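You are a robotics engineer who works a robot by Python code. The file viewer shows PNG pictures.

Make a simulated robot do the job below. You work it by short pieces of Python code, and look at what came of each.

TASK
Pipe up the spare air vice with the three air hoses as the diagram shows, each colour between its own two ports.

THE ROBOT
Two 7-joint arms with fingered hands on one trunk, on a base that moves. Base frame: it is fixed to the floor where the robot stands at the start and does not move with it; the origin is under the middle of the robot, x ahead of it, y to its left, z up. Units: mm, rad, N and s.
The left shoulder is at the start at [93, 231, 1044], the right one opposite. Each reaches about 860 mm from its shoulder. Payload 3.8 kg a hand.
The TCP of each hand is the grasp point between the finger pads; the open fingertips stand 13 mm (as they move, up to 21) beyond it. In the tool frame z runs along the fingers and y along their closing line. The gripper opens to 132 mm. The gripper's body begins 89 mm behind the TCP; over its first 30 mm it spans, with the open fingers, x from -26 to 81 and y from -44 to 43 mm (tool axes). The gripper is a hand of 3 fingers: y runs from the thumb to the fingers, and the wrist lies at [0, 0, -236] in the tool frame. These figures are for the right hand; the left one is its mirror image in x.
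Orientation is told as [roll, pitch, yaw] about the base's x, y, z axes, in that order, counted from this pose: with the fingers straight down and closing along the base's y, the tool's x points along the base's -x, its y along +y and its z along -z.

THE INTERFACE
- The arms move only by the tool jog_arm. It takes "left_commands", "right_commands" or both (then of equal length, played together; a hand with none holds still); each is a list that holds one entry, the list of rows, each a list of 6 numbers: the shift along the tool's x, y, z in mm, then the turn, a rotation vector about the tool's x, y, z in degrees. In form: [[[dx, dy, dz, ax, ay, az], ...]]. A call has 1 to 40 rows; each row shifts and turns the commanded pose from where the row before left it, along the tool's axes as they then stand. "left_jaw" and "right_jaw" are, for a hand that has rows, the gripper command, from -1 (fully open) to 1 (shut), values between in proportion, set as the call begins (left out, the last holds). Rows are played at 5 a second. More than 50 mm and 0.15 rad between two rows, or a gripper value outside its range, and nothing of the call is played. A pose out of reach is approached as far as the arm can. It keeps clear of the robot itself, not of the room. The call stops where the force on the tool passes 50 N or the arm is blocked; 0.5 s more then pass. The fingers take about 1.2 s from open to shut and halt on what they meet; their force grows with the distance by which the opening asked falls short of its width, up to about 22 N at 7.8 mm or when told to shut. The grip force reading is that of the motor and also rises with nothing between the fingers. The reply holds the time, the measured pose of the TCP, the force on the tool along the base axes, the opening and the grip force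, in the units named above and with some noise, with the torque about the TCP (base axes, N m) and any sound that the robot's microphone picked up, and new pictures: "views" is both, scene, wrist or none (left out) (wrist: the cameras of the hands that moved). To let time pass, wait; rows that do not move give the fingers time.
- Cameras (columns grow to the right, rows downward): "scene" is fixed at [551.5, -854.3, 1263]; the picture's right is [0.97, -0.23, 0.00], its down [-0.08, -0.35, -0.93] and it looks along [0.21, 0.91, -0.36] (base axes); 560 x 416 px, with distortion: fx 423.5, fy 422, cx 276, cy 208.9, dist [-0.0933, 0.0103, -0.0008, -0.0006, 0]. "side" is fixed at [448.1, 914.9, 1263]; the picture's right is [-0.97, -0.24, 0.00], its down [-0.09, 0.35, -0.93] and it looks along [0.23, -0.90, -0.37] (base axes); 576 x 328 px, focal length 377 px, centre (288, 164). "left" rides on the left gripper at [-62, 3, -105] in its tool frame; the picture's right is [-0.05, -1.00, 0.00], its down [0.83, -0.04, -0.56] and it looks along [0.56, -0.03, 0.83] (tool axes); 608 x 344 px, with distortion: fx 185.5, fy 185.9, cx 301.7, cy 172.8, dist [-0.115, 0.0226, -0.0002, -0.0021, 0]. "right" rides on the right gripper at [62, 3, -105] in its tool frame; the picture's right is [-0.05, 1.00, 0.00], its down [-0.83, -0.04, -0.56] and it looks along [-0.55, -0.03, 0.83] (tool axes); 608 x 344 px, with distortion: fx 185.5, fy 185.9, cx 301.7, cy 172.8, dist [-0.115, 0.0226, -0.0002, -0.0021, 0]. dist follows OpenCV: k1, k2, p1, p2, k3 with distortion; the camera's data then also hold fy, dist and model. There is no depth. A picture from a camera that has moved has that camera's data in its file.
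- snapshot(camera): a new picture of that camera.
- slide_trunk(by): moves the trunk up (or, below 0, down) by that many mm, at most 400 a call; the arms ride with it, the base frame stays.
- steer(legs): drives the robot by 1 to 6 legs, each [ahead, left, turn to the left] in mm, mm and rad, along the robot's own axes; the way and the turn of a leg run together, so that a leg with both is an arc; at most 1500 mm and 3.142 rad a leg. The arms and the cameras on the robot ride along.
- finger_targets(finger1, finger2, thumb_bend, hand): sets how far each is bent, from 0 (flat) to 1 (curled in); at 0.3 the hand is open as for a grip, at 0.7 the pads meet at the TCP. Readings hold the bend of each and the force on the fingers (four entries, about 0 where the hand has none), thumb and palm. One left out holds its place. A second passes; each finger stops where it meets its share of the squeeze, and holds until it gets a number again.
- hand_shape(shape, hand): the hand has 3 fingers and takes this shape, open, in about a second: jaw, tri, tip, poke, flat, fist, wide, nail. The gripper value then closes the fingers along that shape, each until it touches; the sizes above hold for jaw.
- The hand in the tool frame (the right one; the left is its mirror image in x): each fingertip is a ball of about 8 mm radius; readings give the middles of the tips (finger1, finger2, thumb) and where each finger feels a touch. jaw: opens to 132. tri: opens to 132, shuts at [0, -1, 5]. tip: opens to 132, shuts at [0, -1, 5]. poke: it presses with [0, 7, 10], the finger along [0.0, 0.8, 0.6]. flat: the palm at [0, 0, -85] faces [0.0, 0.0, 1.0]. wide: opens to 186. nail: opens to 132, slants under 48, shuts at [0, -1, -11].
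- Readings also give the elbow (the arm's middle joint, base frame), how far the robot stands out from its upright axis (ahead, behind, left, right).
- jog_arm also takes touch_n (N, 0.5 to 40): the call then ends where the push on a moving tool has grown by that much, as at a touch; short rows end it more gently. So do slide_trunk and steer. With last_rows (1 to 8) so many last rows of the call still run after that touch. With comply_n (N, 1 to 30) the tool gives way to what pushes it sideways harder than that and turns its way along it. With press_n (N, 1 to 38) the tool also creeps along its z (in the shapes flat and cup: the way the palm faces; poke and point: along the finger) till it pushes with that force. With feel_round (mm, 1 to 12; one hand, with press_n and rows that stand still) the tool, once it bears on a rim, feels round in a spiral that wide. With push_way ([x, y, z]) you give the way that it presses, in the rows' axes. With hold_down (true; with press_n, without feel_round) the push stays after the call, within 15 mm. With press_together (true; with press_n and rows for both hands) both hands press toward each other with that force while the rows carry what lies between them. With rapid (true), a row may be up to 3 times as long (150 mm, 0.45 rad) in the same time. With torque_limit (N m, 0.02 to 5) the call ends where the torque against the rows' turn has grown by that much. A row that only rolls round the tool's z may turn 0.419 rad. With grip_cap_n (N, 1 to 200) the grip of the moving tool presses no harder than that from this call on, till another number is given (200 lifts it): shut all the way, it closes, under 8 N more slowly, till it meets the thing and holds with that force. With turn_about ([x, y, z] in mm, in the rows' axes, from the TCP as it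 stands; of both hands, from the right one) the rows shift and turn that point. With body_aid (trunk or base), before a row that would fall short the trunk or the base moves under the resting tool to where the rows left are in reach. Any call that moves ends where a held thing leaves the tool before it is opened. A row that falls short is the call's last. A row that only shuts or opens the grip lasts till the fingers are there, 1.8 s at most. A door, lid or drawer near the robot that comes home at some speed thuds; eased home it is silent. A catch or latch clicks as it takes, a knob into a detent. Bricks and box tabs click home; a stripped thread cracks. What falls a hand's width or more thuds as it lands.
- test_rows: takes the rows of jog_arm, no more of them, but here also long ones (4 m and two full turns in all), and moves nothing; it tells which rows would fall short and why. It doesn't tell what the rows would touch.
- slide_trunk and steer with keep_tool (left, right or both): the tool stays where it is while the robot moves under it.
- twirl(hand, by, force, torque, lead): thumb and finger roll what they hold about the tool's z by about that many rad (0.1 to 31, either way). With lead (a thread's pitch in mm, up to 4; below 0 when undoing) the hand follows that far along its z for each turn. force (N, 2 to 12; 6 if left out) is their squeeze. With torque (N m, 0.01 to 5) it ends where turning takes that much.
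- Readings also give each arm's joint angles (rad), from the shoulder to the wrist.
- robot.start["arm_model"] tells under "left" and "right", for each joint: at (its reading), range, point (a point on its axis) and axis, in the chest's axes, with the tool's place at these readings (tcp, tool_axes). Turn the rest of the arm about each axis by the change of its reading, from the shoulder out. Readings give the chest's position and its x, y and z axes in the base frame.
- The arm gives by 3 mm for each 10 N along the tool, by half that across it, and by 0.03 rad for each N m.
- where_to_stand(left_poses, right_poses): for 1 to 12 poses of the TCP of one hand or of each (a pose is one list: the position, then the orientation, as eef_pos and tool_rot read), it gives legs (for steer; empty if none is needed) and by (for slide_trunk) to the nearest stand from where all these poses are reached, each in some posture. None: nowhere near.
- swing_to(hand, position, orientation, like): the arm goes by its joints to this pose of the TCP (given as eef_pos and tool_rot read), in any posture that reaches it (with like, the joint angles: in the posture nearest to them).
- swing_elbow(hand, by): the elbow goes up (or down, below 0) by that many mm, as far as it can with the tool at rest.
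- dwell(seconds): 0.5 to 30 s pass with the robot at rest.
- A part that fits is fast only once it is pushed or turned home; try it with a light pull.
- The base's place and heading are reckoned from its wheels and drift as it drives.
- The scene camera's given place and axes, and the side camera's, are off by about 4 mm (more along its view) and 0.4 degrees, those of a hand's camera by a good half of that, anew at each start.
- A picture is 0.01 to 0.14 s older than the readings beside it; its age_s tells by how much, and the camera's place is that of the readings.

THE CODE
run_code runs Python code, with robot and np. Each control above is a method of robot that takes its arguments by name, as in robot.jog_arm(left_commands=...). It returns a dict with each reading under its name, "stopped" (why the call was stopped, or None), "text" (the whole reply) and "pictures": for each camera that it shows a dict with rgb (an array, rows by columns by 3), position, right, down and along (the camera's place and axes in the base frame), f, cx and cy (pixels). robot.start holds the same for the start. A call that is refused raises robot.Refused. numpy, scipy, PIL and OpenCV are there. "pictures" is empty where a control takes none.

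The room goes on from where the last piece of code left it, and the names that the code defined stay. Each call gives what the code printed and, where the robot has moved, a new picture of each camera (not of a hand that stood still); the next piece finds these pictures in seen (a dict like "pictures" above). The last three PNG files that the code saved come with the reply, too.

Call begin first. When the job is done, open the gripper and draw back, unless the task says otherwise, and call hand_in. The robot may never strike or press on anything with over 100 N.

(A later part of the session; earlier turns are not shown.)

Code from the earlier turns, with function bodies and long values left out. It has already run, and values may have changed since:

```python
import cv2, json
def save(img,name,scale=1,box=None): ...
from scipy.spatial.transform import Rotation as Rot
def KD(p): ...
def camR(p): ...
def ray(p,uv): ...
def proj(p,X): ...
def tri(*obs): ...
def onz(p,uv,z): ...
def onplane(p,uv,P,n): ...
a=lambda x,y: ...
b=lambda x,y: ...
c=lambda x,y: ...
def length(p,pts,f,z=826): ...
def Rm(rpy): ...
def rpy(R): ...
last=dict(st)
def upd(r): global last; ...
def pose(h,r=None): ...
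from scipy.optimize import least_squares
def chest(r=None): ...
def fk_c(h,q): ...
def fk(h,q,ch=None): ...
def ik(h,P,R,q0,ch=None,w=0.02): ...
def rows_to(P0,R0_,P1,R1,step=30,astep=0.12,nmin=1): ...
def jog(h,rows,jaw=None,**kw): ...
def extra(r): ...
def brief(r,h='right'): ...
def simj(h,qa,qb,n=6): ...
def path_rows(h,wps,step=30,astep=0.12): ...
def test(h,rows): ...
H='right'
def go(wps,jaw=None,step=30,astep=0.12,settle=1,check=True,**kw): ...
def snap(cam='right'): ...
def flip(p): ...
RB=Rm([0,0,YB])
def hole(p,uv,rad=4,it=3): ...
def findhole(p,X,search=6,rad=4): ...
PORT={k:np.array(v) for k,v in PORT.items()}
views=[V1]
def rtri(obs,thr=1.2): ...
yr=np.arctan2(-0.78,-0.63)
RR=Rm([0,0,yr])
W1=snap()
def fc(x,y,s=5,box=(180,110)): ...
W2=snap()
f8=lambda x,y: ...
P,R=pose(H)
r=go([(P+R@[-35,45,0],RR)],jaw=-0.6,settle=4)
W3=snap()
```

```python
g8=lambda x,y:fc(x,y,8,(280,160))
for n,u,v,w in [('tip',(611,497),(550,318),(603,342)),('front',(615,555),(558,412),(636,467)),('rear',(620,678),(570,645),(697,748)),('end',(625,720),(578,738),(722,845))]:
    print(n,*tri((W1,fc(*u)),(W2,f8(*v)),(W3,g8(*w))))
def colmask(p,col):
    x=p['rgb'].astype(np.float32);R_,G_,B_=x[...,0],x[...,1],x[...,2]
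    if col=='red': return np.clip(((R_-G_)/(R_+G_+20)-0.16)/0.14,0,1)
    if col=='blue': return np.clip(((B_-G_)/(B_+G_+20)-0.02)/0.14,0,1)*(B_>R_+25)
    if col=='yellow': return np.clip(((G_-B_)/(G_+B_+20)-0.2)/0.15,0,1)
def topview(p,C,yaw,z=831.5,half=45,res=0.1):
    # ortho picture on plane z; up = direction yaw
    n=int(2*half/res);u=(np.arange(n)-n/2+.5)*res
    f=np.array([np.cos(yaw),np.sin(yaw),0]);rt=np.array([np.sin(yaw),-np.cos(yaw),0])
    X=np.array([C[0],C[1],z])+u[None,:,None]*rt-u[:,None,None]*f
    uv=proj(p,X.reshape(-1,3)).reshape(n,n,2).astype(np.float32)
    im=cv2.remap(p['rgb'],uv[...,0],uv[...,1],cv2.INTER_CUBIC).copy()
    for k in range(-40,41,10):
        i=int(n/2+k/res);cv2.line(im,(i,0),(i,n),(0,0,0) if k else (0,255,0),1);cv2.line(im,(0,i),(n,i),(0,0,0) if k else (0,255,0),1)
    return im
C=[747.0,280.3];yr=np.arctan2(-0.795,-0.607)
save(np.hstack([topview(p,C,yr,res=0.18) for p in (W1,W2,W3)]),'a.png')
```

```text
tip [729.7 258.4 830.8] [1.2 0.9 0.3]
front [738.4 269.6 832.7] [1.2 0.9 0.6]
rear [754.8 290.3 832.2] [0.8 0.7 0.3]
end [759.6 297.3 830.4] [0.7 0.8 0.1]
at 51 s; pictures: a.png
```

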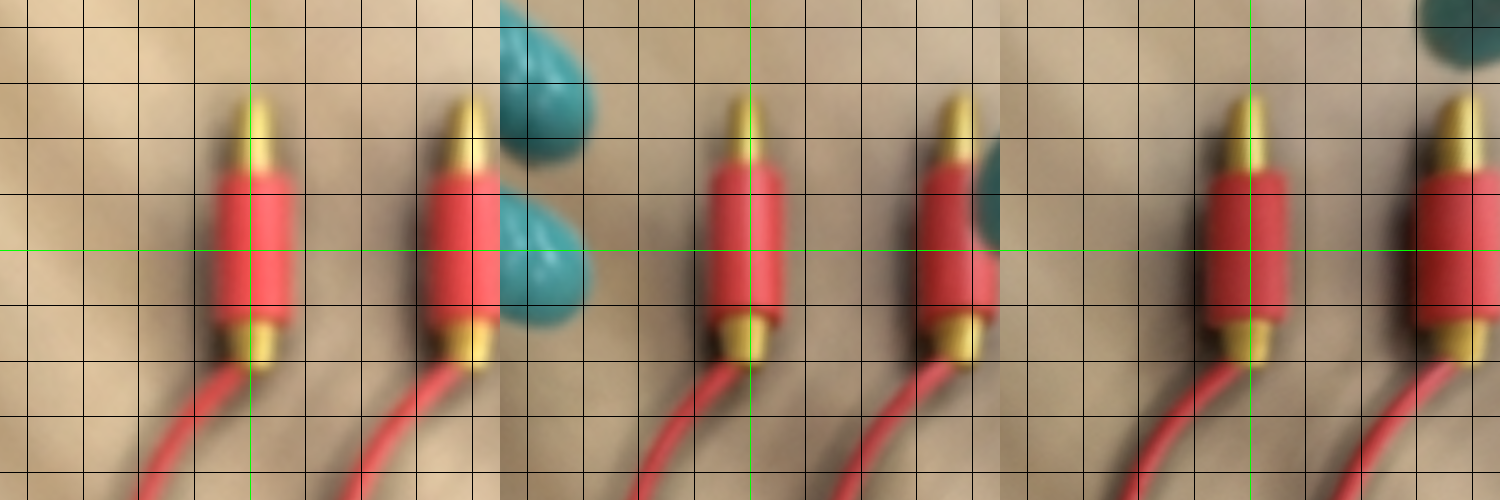

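```python
def fine(P1,R1,tol=0.6,atol=0.005,n=3,**kw):
    r=last
    for i in range(n):
        P,R=pose(H);e=np.linalg.norm(P1-P);ae=np.linalg.norm(Rot.from_matrix(R.T@R1).as_rotvec())
        if e<tol and ae<atol:break
        r=jog(H,rows_to(P,R,P1,R1,15,0.08)+[[0.]*6]*2,**kw)
        if r['stopped']:break
    return r
def jawv(o): return 1-2*o/131.
def dirv(y): return np.array([np.cos(y),np.sin(y),0])
RR=Rm([0,0,yr]);G=np.array([747.0,280.3,0])-5*dirv(yr)
r=go([(G+[0,0,862],RR)],jaw=jawv(26),settle=3)
r=fine(G+[0,0,856],RR);brief(r);print(r['right_fingertips'])
p=snap()
im=flip(p).copy();im=cv2.resize(im[130:250,230:380],None,fx=8,fy=8,interpolation=cv2.INTER_CUBIC)
P,R=pose(H)
for t in r['right_fingertips']:
    u,v=proj(p,P+R@np.array(t));x=(607-u-230+.5)*8;y=(343-v-130+.5)*8
    cv2.circle(im,(int(x),int(y)),int(8*8*185.5/np.linalg.norm(P+R@np.array(t)-p['position'])),(255,0,0),1)
save(im,'a.png');save(topview(p,C,yr,res=0.15),'b.png')
```

```text
t 55.2 pos [749.2, 284.5, 856.1] rot [-0.004, 0.006, -2.223] F [-0.17, -0.67, 0.2] T [-0.01, -0.03, -0.01] open 25.0 grip 0.1 ['stops so far: 1']
[[11.6, 21.2, 4.9], [-11.8, 21.4, 5.2], [0.7, -21.1, 4.3]]
at 55 s; pictures: scene, right, side, a.png, b.png
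```

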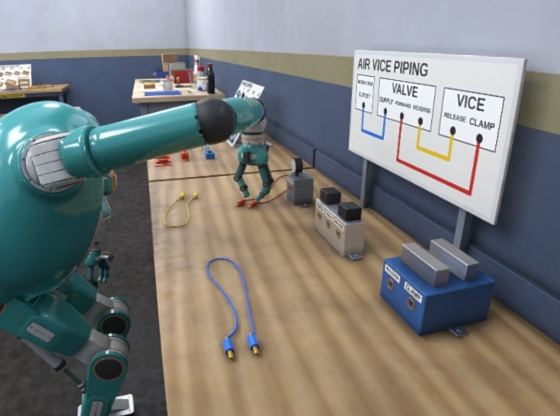

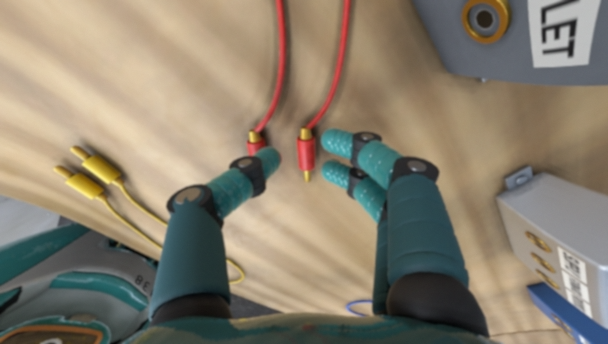

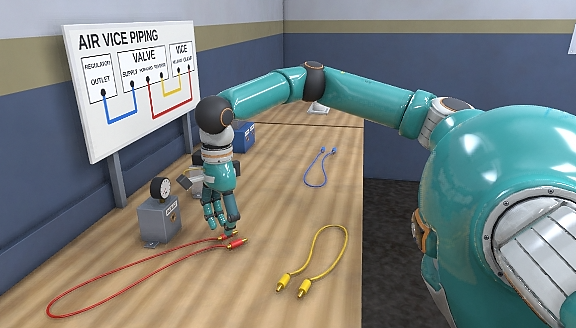

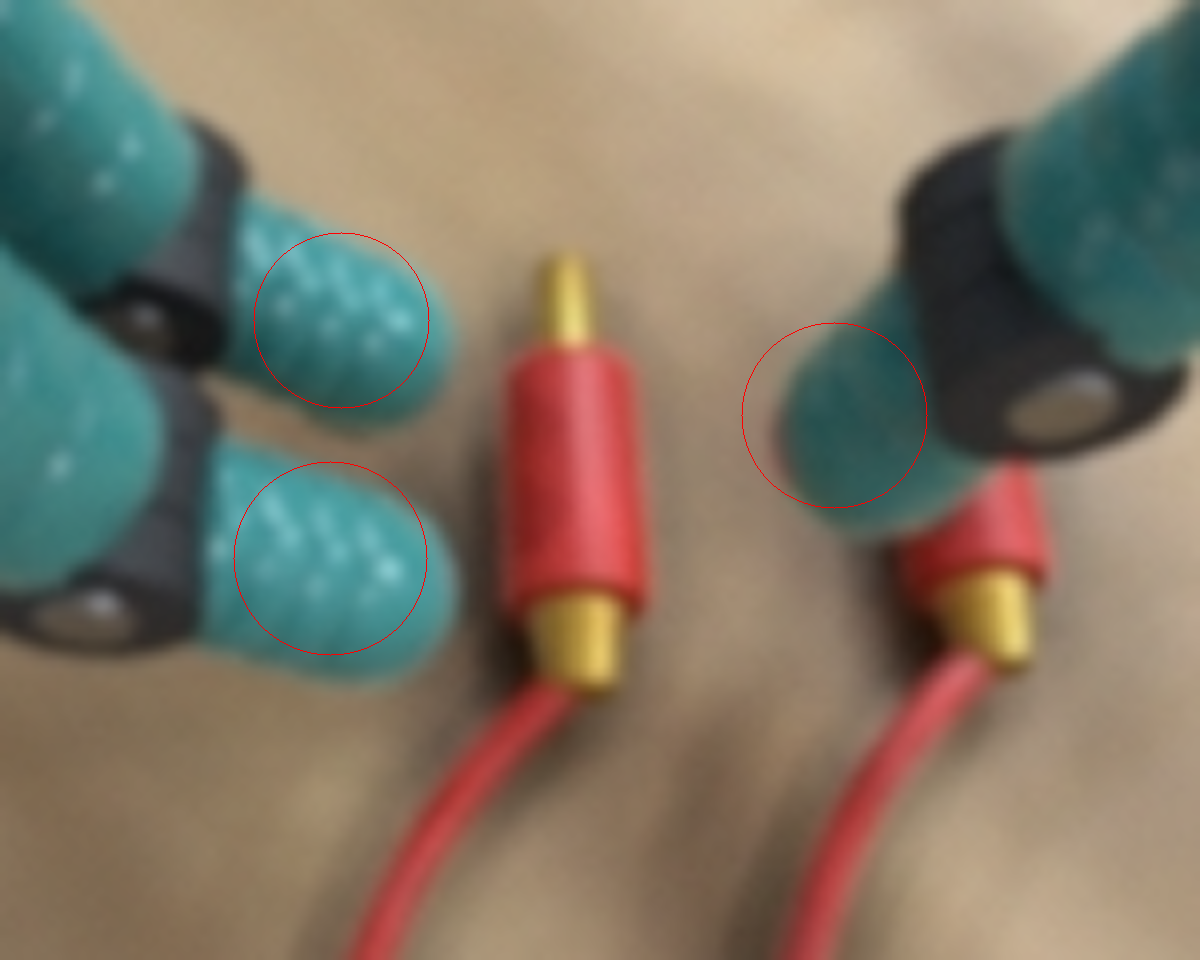

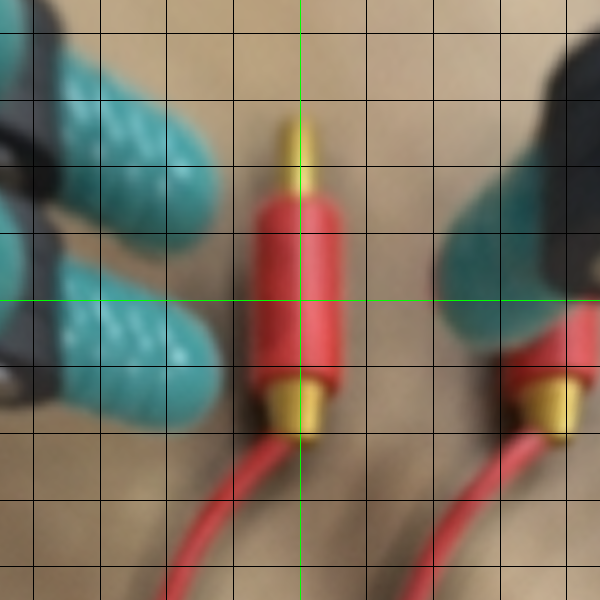

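```python
def corr(p):
    if p.get('corr'): return p
    q=dict(p);q['position']=np.array(p['position'])+2.6*np.array(p['right'])+1.7*np.array(p['down']);q['corr']=True;return q
def snap(cam='right'):
    p=robot.snapshot(camera=cam)['pictures'][cam]
    return corr(p) if cam=='right' else p
views=[corr(v) for v in views]
C=np.array([747.0,280.3,0])+2.6*RR[:,1]+1.4*dirv(yr)
G=C-5*dirv(yr);print(C,G)
r=fine(G+[0,0,848],RR);brief(r)
r=jog(H,[[0,0,1.5,0,0,0]]*12,touch_n=2.5);brief(r);print(r['right_fingertips'],r['right_finger forces'])
p=snap();save(flip(p),'a.png',8,(230,130,380,250))
```

```text
[748.2 277.6   0. ] [751.3 281.6   0. ]
t 57.4 pos [752.1, 280.2, 847.6] rot [0.006, 0.001, -2.223] F [0.31, 0.04, -0.53] T [0.03, -0.01, -0.03] open 25.0 grip 0.0 ['stops so far: 1']
t 60.0 pos [752.7, 281.2, 835.2] rot [0.005, 0.002, -2.223] F [-0.4, -1.1, 1.2] T [0.0, 0.02, -0.02] open 25.9 grip 0.0 ['right_touch: [-, -, [-1.1, -24.7, 13.9]]', 'stops so far: 1', "stopped in row 11 (right hand): the force on the tool changed by as much as was asked; the commanded pose now lies on the row's line, as far along as the tool got"]
[[11.6, 21.2, 4.9], [-11.8, 21.4, 5.2], [0.7, -21.1, 4.3]] [0.0, 0.1, 0.0, 0.0, 0.4, 0.1]
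at 60 s; pictures: scene, right, side, a.png
```

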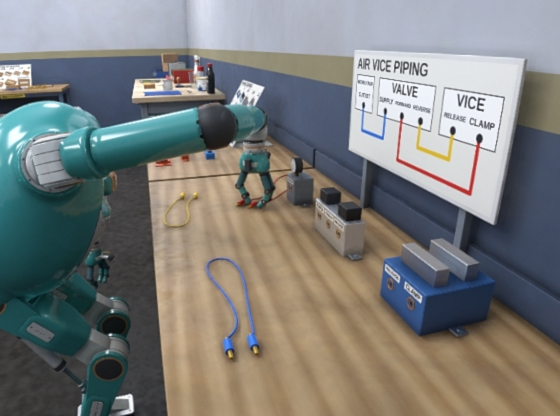

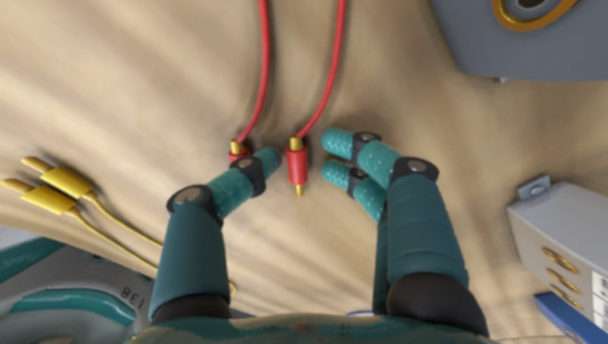

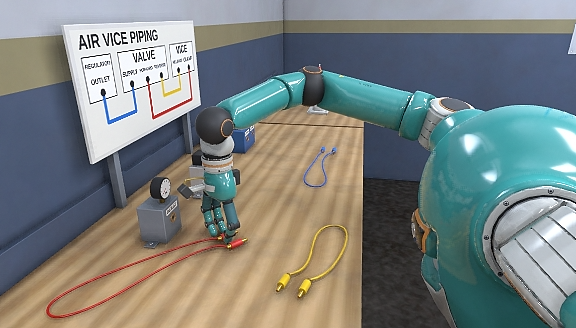

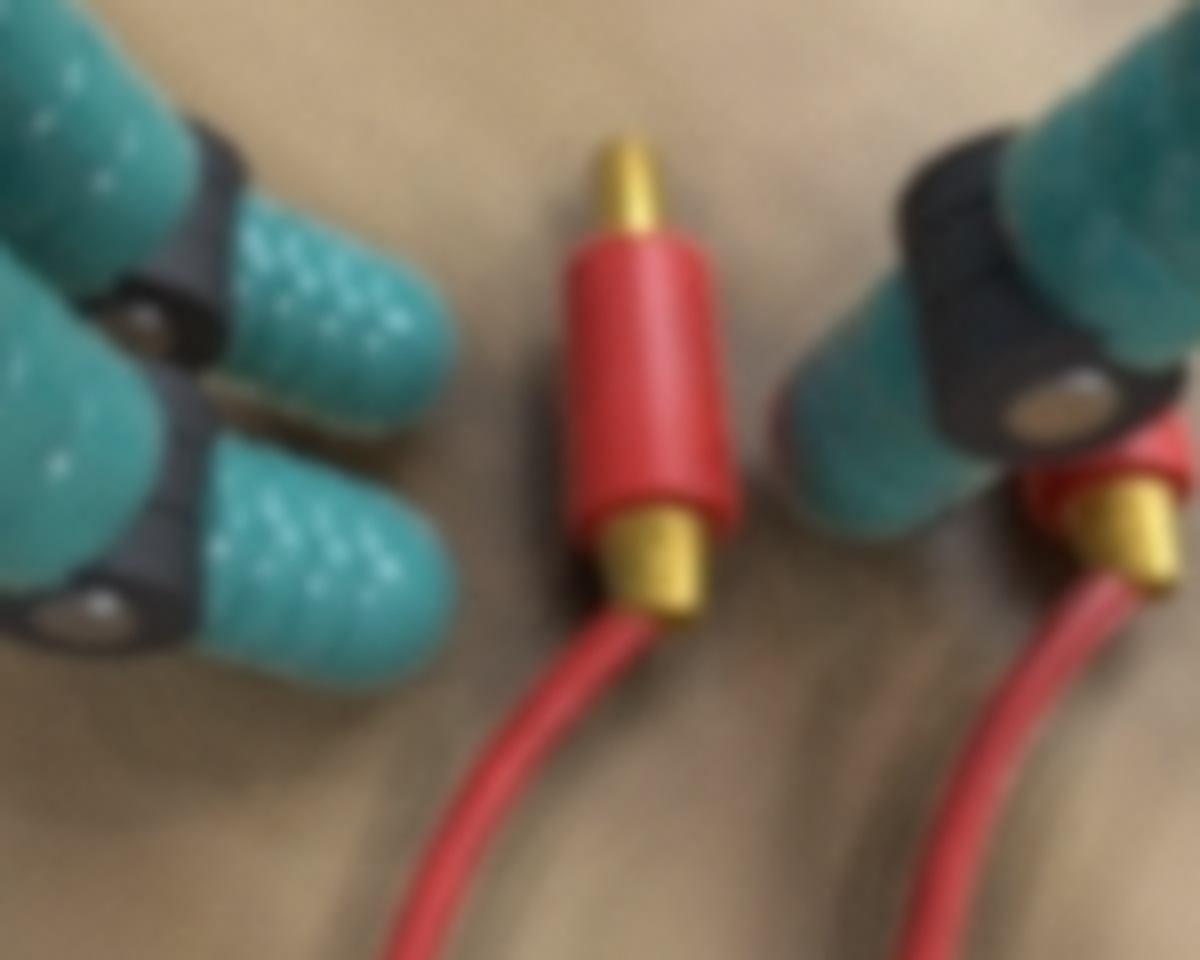

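```python
r=jog(H,[[0,-2,-0.8,0,0,0],[0]*6,[0]*6]);brief(r)
r=jog(H,[[0]*6]*8,jaw=1,grip_cap_n=12);brief(r);print(r['right_fingertips'],r['right_finger forces'])
p=snap();save(flip(p),'a.png',8,(230,130,380,250))
```

```text
t 60.7 pos [750.4, 283.0, 835.4] rot [0.006, 0.0, -2.224] F [-0.19, 0.1, -0.3] T [0.0, 0.01, 0.02] open 26.2 grip 0.2 ['stops so far: 1']
t 63.4 pos [750.4, 283.0, 835.7] rot [0.006, 0.0, -2.224] F [-0.11, -0.01, 0.84] T [0.02, 0.05, -0.01] open 6.5 grip 4.9 ['right_touch: [[9.3, 1.6, 8.0], [-12.5, 4.5, 7.2], [0.1, -9.2, 6.5]]', 'stops so far: 1']
[[11.9, 6.5, 5.2], [-12.0, 11.6, 5.3], [0.6, -15.0, 4.0]] [2.0, 3.4, 0.1, 0.0, 7.3, 0.0]
at 63 s; pictures: scene, right, side, a.png
```

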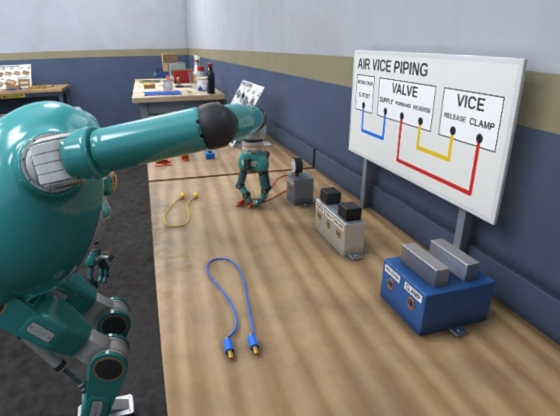

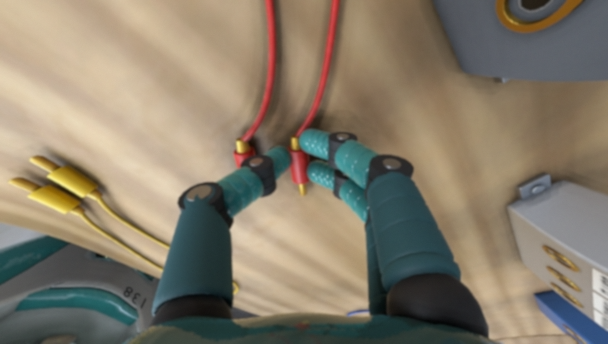

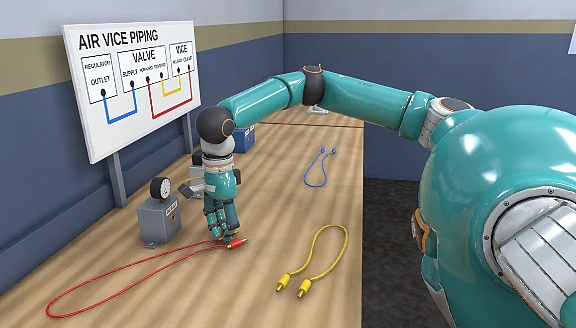

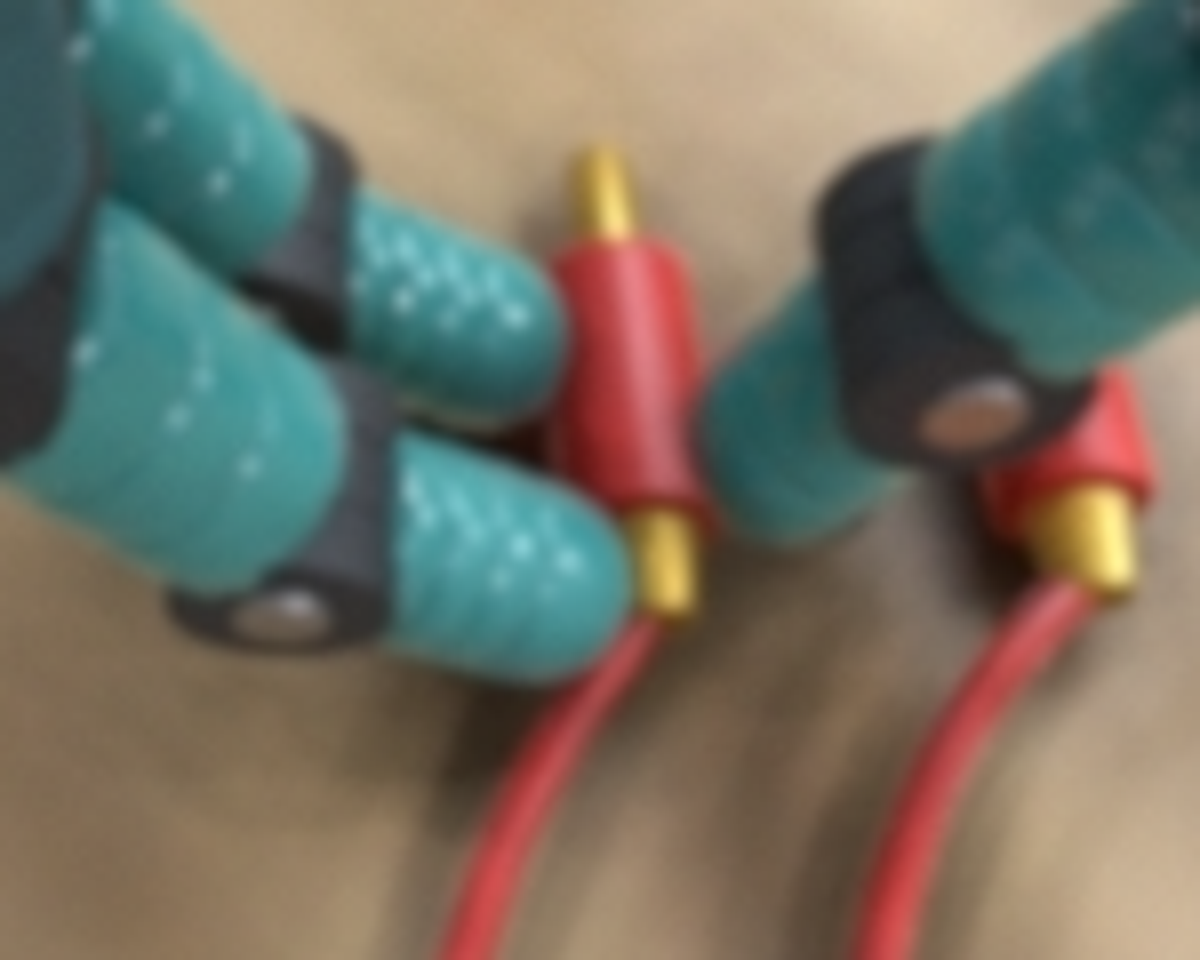

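```python
r=jog(H,[[0,0,-4,0,0,0]]*4+[[0,0,-8,0,0,0]]*4+[[0]*6]*3);brief(r);print(r['right_fingertips'],r['right_finger forces'])
p=snap();save(flip(p),'a.png',8,(230,130,380,250))
q=snap('side');save(q['rgb'],'b.png',8,(170,170,290,270))
```

```text
t 65.8 pos [750.6, 283.5, 882.8] rot [0.006, 0.001, -2.224] F [0.2, -0.01, -0.35] T [0.03, -0.03, -0.02] open 5.0 grip 5.4 ['right_touch: [[8.8, 2.4, 8.0], [-12.8, 4.8, 7.7], [-0.1, -7.3, 7.1]]', 'stops so far: 1']
[[11.8, 6.9, 4.9], [-12.5, 10.5, 6.1], [0.0, -14.9, 5.8]] [1.4, 2.2, 0.0, 0.0, 4.9, 0.0]
at 66 s; pictures: scene, right, side, a.png, b.png
```

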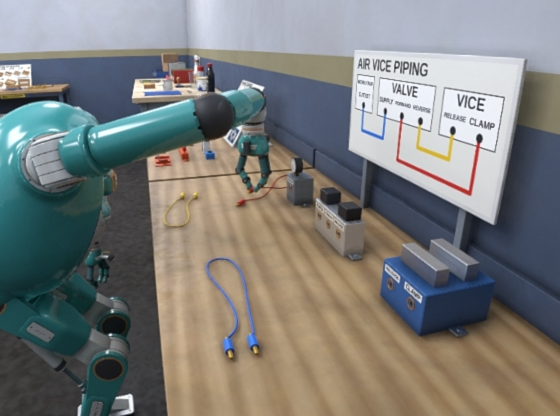

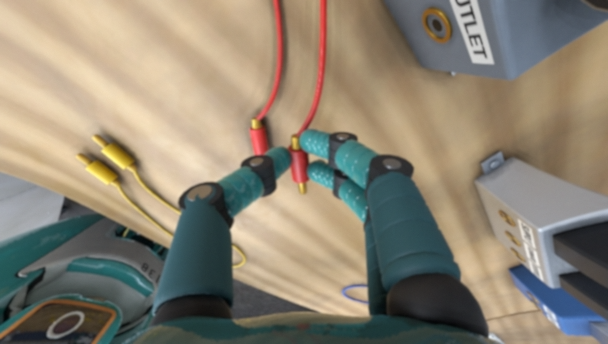

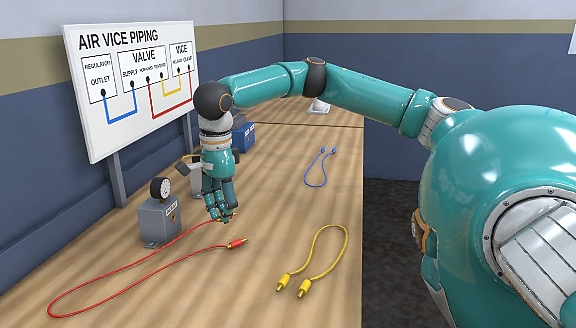

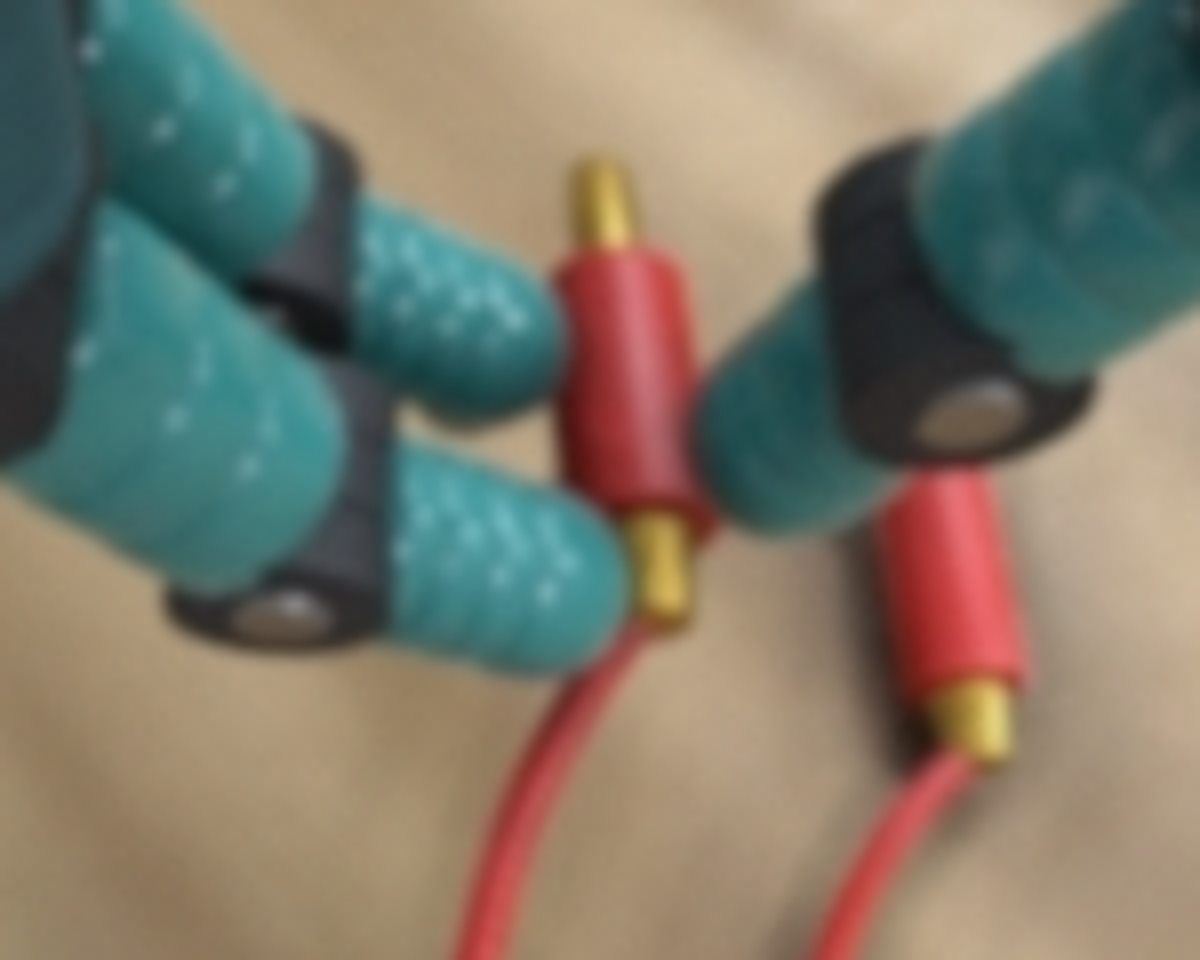

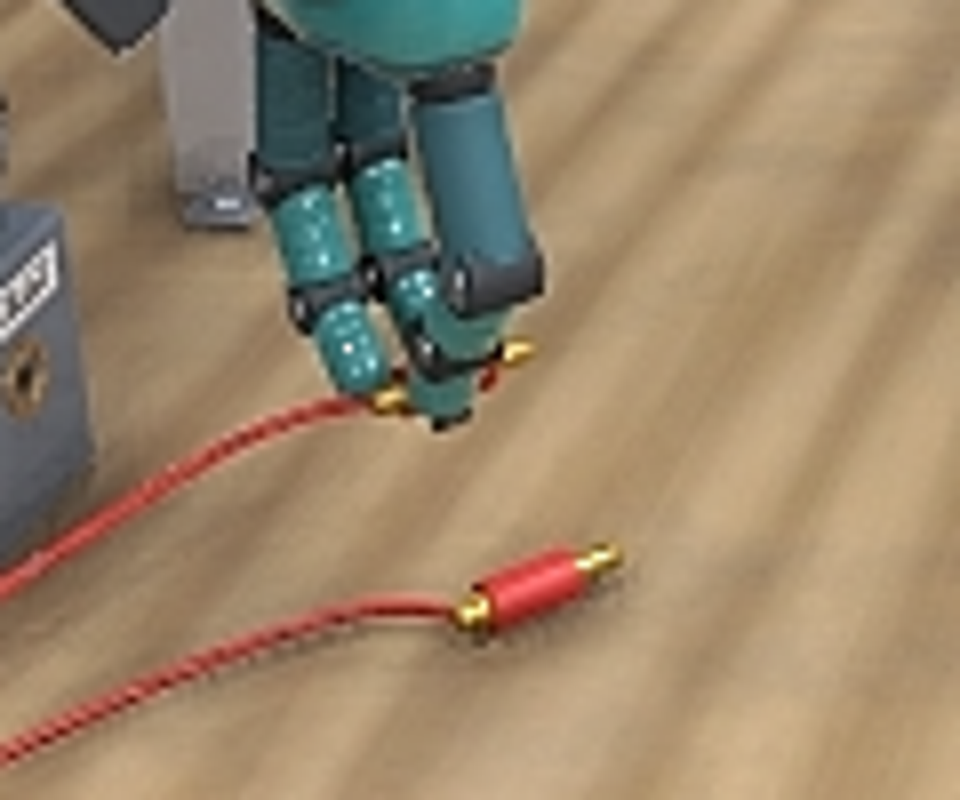

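```python
r=go([([745,150,882],Rm([0,0,-1.5])),([780,30,880],Rm([0,0,-0.4])),([810,12,876],RB)],step=15,astep=0.08,settle=3);brief(r);print(r['right_fingertips'],r['right_finger forces'])
p=snap();save(flip(p),'a.png',8,(230,90,380,230))
q=snap('side');save(q['rgb'],'b.png',8,(170,110,290,210))
```

```text
t 69.4 pos [757.1, 111.1, 880.5] rot [0.002, 0.005, -1.16] F [0.7, 0.1, -0.6] T [0.0, 0.01, 0.0] open 0.0 grip 6.3 ['stops so far: 1', 'stopped in row 16 (right hand): the held thing left the tool; the commanded pose is now the measured one']
[[11.3, 3.9, 5.8], [-12.2, 4.9, 5.0], [0.5, -7.9, 4.1]] [0.1, 0.1, 0.0, 0.0, 0.0, 0.0]
at 69 s; pictures: scene, right, side, a.png, b.png
```

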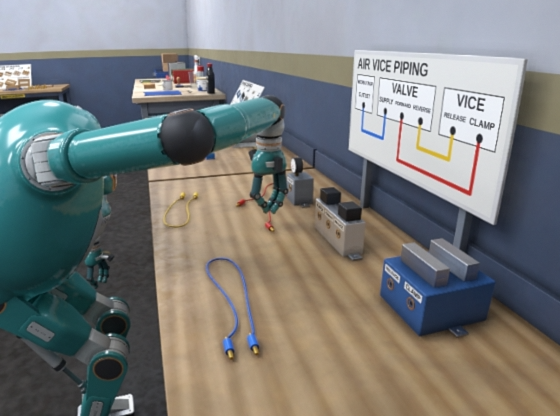

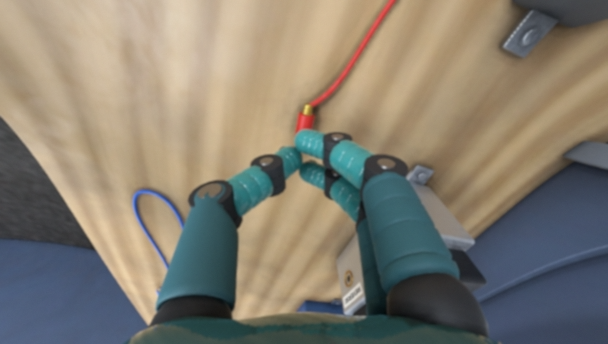

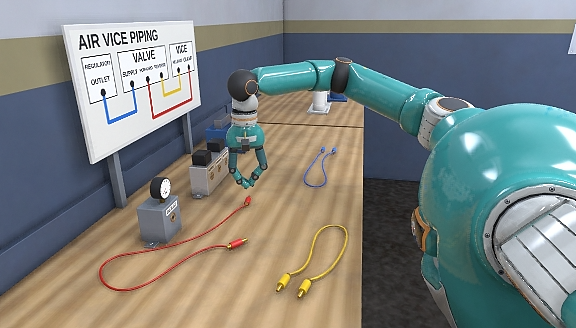

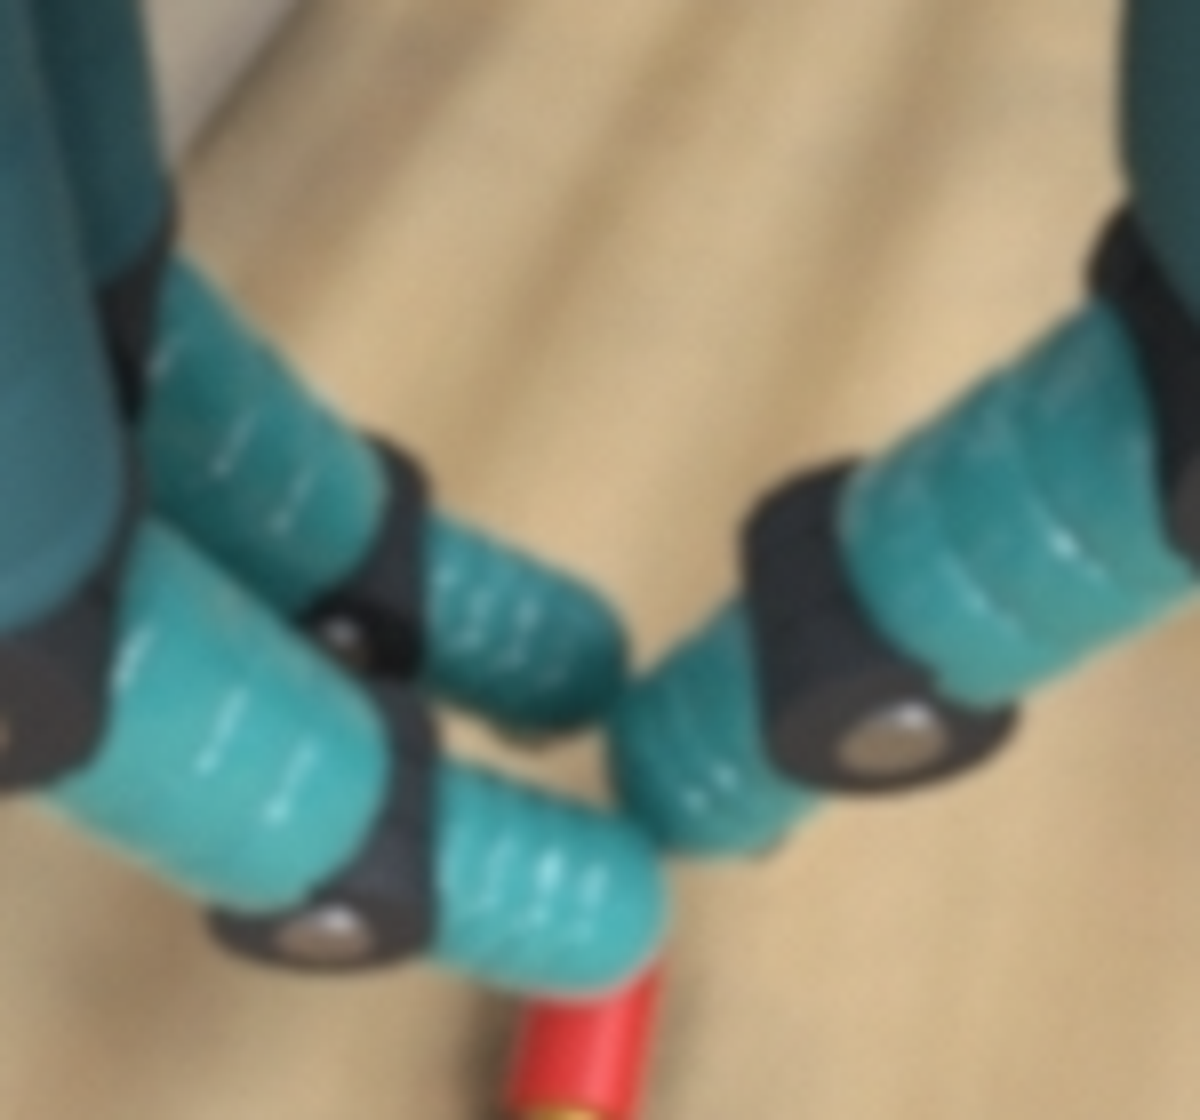

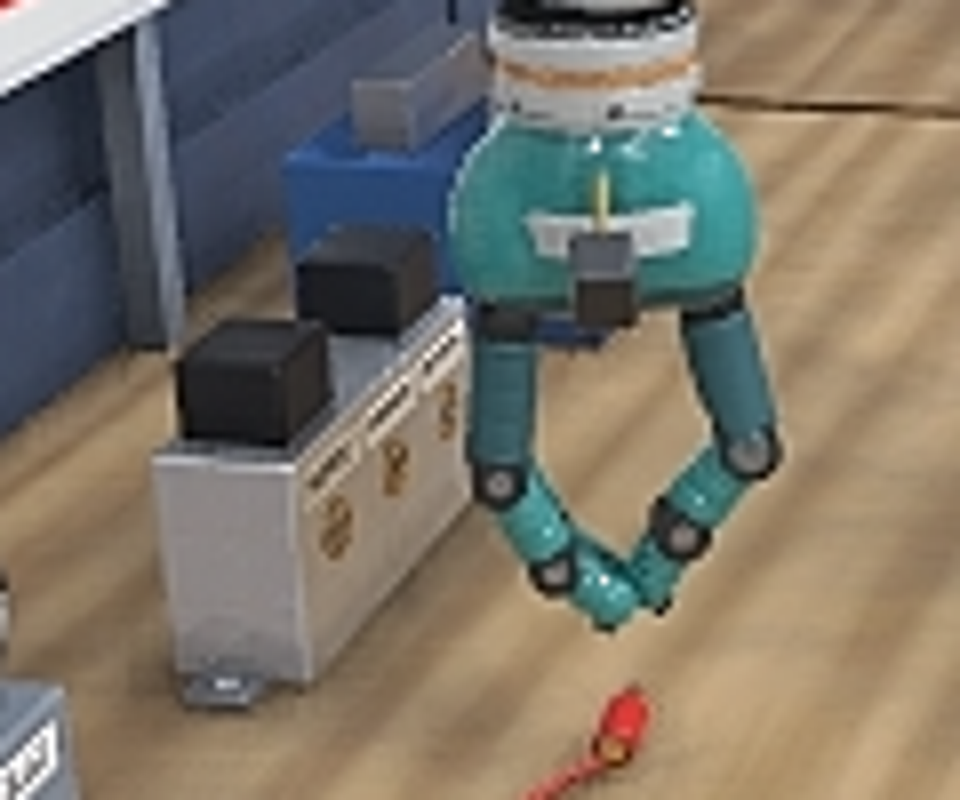

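```python
P,R=pose(H)
r=go([(P+[0,0,15],Rm([0,0,-1.4]))],jaw=jawv(40),settle=3)
r=upd(robot.hand_shape(shape='nail',hand=H))
r=jog(H,[[0]*6]*7,jaw=jawv(24));brief(r);print(r['right_fingertips'])
p=snap();save(flip(p),'a.png',6,(210,110,410,260))
q=snap('side');save(q['rgb'],'b.png',12,(205,135,285,215))
q=snap('scene');save(q['rgb'],'c.png',12,(230,165,310,245))
```

```text
t 75.5 pos [756.2, 112.7, 895.9] rot [-0.001, 0.0, -1.399] F [0.01, -0.05, 0.08] T [-0.02, 0.02, 0.0] open 24.4 grip 0.1 ['stops so far: 1']
[[11.5, 19.6, -10.1], [-12.2, 19.9, -10.9], [-0.2, -20.5, -12.2]]
at 76 s; pictures: scene, right, side, a.png, b.png, c.png
```

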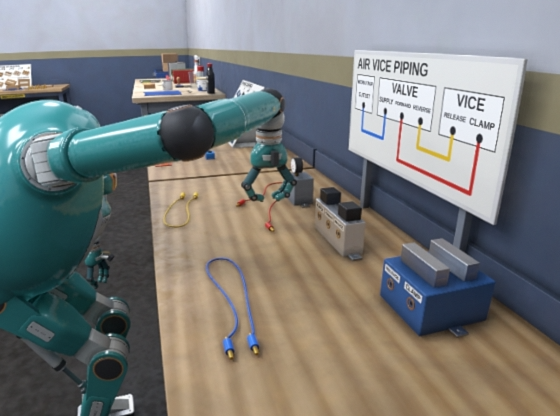

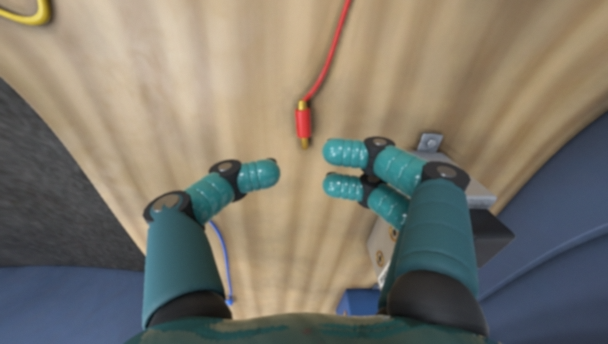

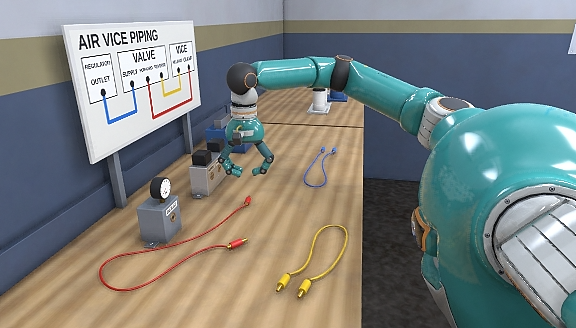

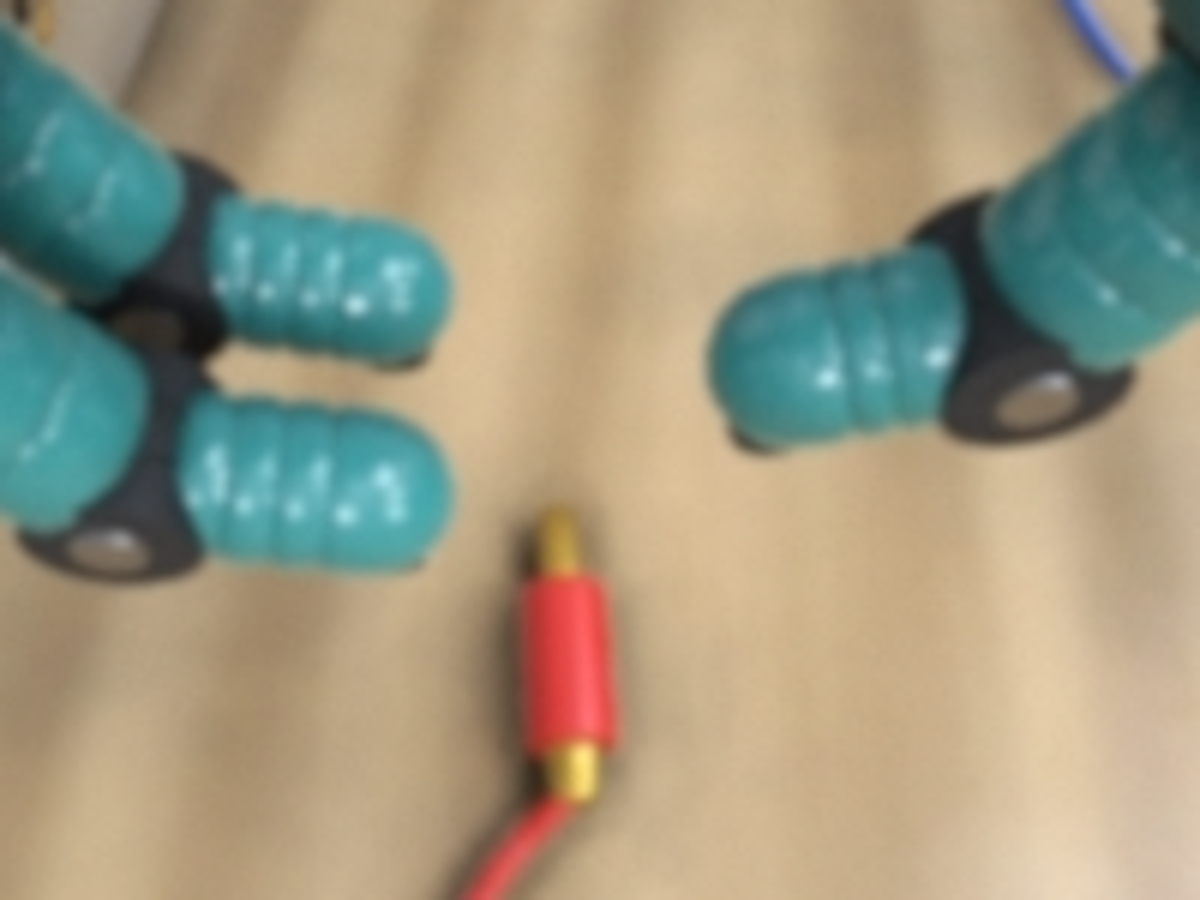

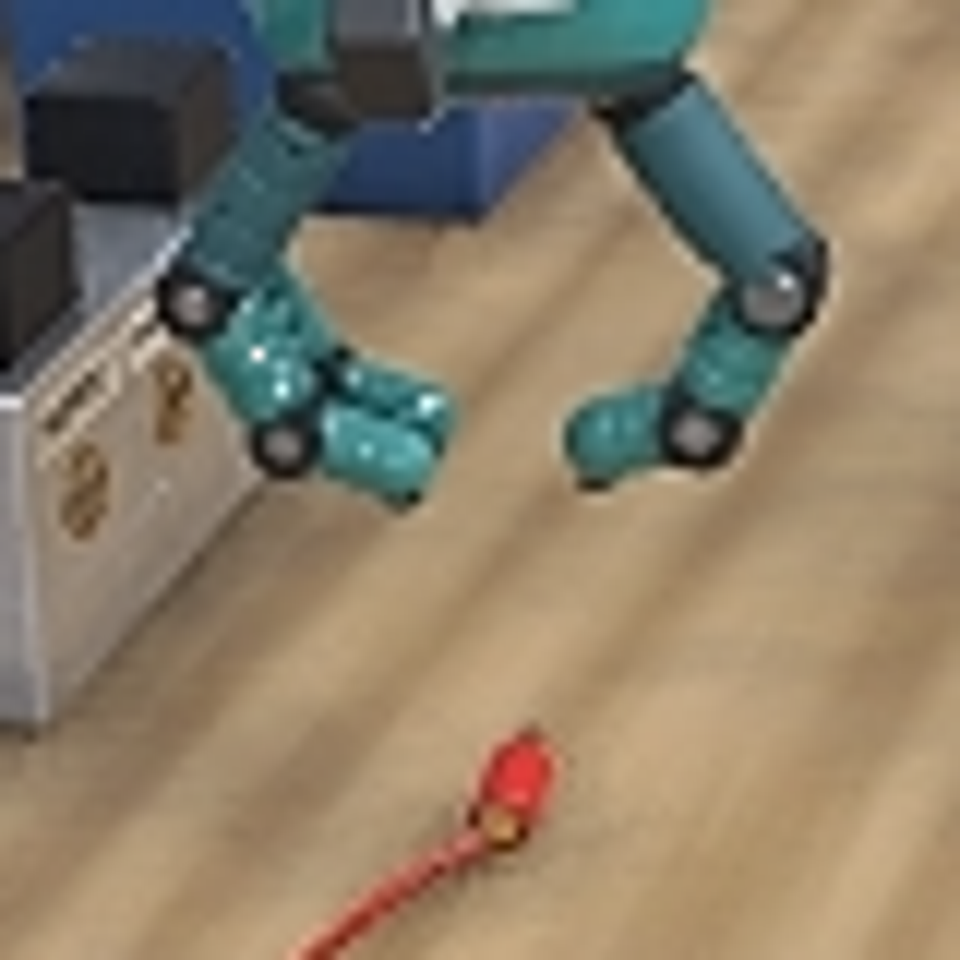

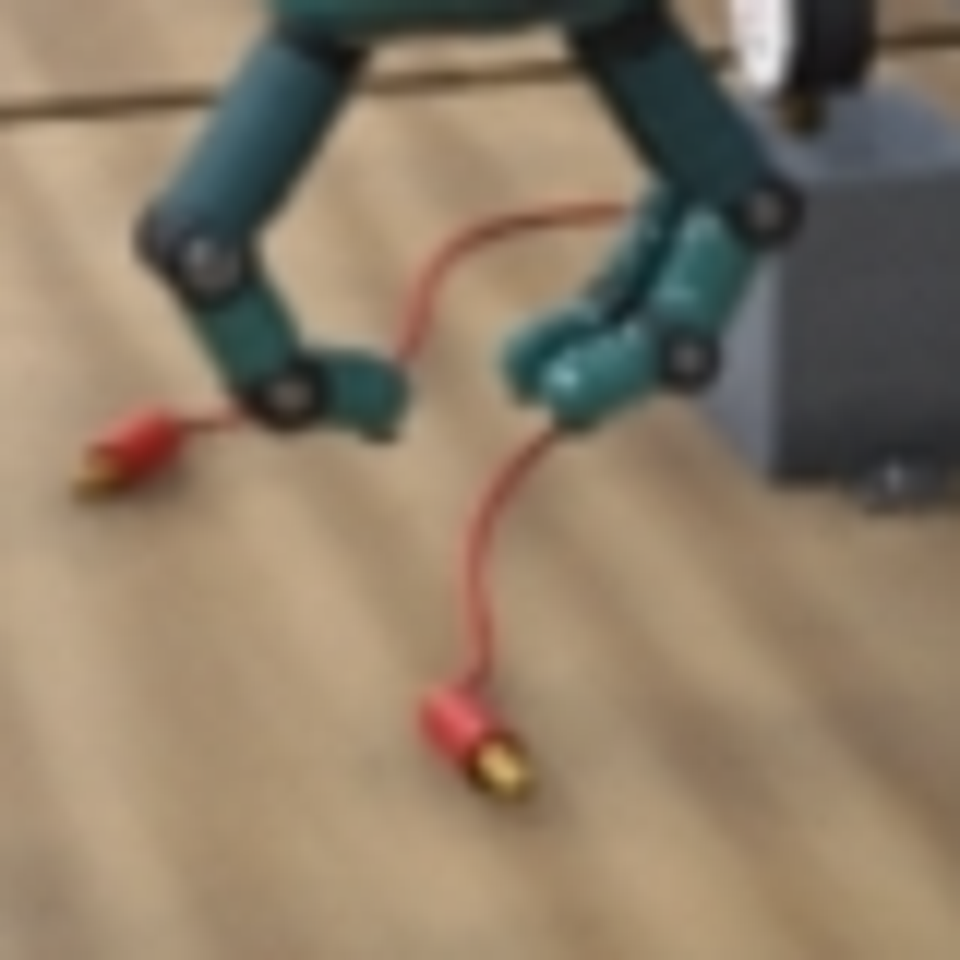

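```python
P,R=pose(H)
raw=robot.snapshot(camera='right')['pictures']['right']
camT=dict(raw);camT['position']=R.T@(raw['position']-P)
for k in ('right','down','along'):camT[k]=R.T@raw[k]
print(camT['position'],camT['right'].round(3).tolist(),camT['down'].round(3).tolist(),camT['along'].round(3).tolist())
tips=np.array([[12,21.3,5],[-12,21.3,5],[0,-21.1,4.3],[12,20.1,-10.7],[-12,20.1,-10.7],[0,-20.8,-12.2]])
uvs=np.array([f8(358,585),f8(366,340),f8(873,440),fc(375,492,6,(210,110)),fc(385,288,6,(210,110)),fc(790,360,6,(210,110))])
def applyc(p,x):
    q=dict(p);Rc=camR(p);q['position']=np.array(p['position'])+Rc@x[:3];Rn=Rc@Rot.from_rotvec(x[3:]).as_matrix()
    q['right'],q['down'],q['along']=Rn.T;q['corr']=True;return q
s=least_squares(lambda x:np.r_[(proj(applyc(camT,x),tips)-uvs).ravel()/0.7,x[:3]/2.5,x[3:]/0.004],np.zeros(6));print(s.x[:3],np.degrees(s.x[3:]),s.fun[:12])
CAL=s.x.copy()
def uncorr(p):
    q=dict(p);q['position']=np.array(p['position'])-2.6*np.array(p['right'])-1.7*np.array(p['down']);q['corr']=False;return q
rawviews=[uncorr(v) for v in views]
def corr(p): return applyc(p,CAL)
for n,u,v,w in [('tip',(611,497),(550,318),(603,342)),('end',(625,720),(578,738),(722,845))]:
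    print(n,*tri((corr(W1),fc(*u)),(corr(W2),f8(*v)),(corr(W3),g8(*w))))
for k in ('supply','fwd','rev'):
    obs=[(corr(p),findhole(p,PORT[k]+[-1.5,4,0])) for p in rawviews]
    print(k,*rtri(obs,1.6))
ZP=829
p=snap();h6=lambda x,y:fc(x,y,6,(210,110))
A,B=onz(p,h6(560,510),ZP),onz(p,h6(578,800),ZP);yr=np.arctan2(*(A-B)[[1,0]]);C=A-28*dirv(yr);print(A,B,np.linalg.norm(A-B),yr,C)
save(topview(p,C,yr,z=ZP,res=0.15),'b.png')
```

```text
[  61.8    3.2 -105. ] [-0.052, 0.999, 0.003] [-0.831, -0.041, -0.554] [-0.553, -0.031, 0.832]
[1.1 0.5 1.8] [-0.1  0.1 -0.1] [ 0.4 -0.8 -0.1  0.6  1.1  1.6 -0.3 -0.4 -0.5 -0.5 -0.4 -0.2]
tip [729.6 256.4 829.7] [1.2 0.9 0.3]
end [759.3 295.3 829.2] [0.7 0.8 0.2]
supply [871.8  69.  867. ] [1.4 0.3 0.6 0.7]
fwd [875.6  14.7 866.9] [1.5 0.2 0.4 0.5 0.7]
rev [878.1 -39.5 868.3] [1.3 0.3 0.7 0.5]
[762.   89.6 829. ] [753.3 136.7 829. ] 47.88586417809534 -1.3881683983114022 [757.  117.1 829. ]
at 76 s; pictures: b.png
```

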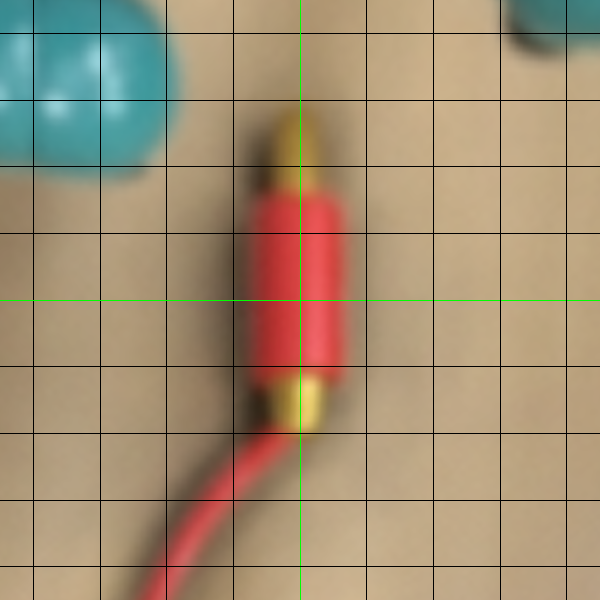

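```python
RR=Rm([0,0,yr]);G=np.array([C[0],C[1],0])-5*dirv(yr)
r=go([(G+[0,0,846],RR)],jaw=jawv(26),settle=3)
r=fine(G+[0,0,838],RR);brief(r)
r=jog(H,[[0,0,1.5,0,0,0]]*16,touch_n=2.5);brief(r);print(r['right_fingertips'],r['right_finger forces'])
p=snap();save(flip(p),'a.png',8,(230,110,380,230))
```

```text
t 78.7 pos [758.0, 123.0, 835.8] rot [0.0, 0.001, -1.388] F [-0.05, -0.04, -0.11] T [0.04, -0.03, 0.0] open 25.3 grip 0.1 ['stops so far: 1']
t 82.5 pos [756.3, 123.8, 817.6] rot [0.0, 0.001, -1.388] F [-0.1, -0.8, 1.3] T [0.0, -0.01, 0.0] open 26.2 grip 0.1 ['right_touch: [[9.5, 17.9, -2.8], -, -]', 'stops so far: 1', "stopped in row 16 (right hand): the force on the tool changed by as much as was asked; the commanded pose now lies on the row's line, as far along as the tool got"]
[[12.1, 20.9, -10.9], [-11.7, 21.3, -10.6], [0.3, -21.8, -12.4]] [0.4, 0.0, 0.0, 0.0, 0.1, 0.0]
at 82 s; pictures: scene, right, side, a.png
```

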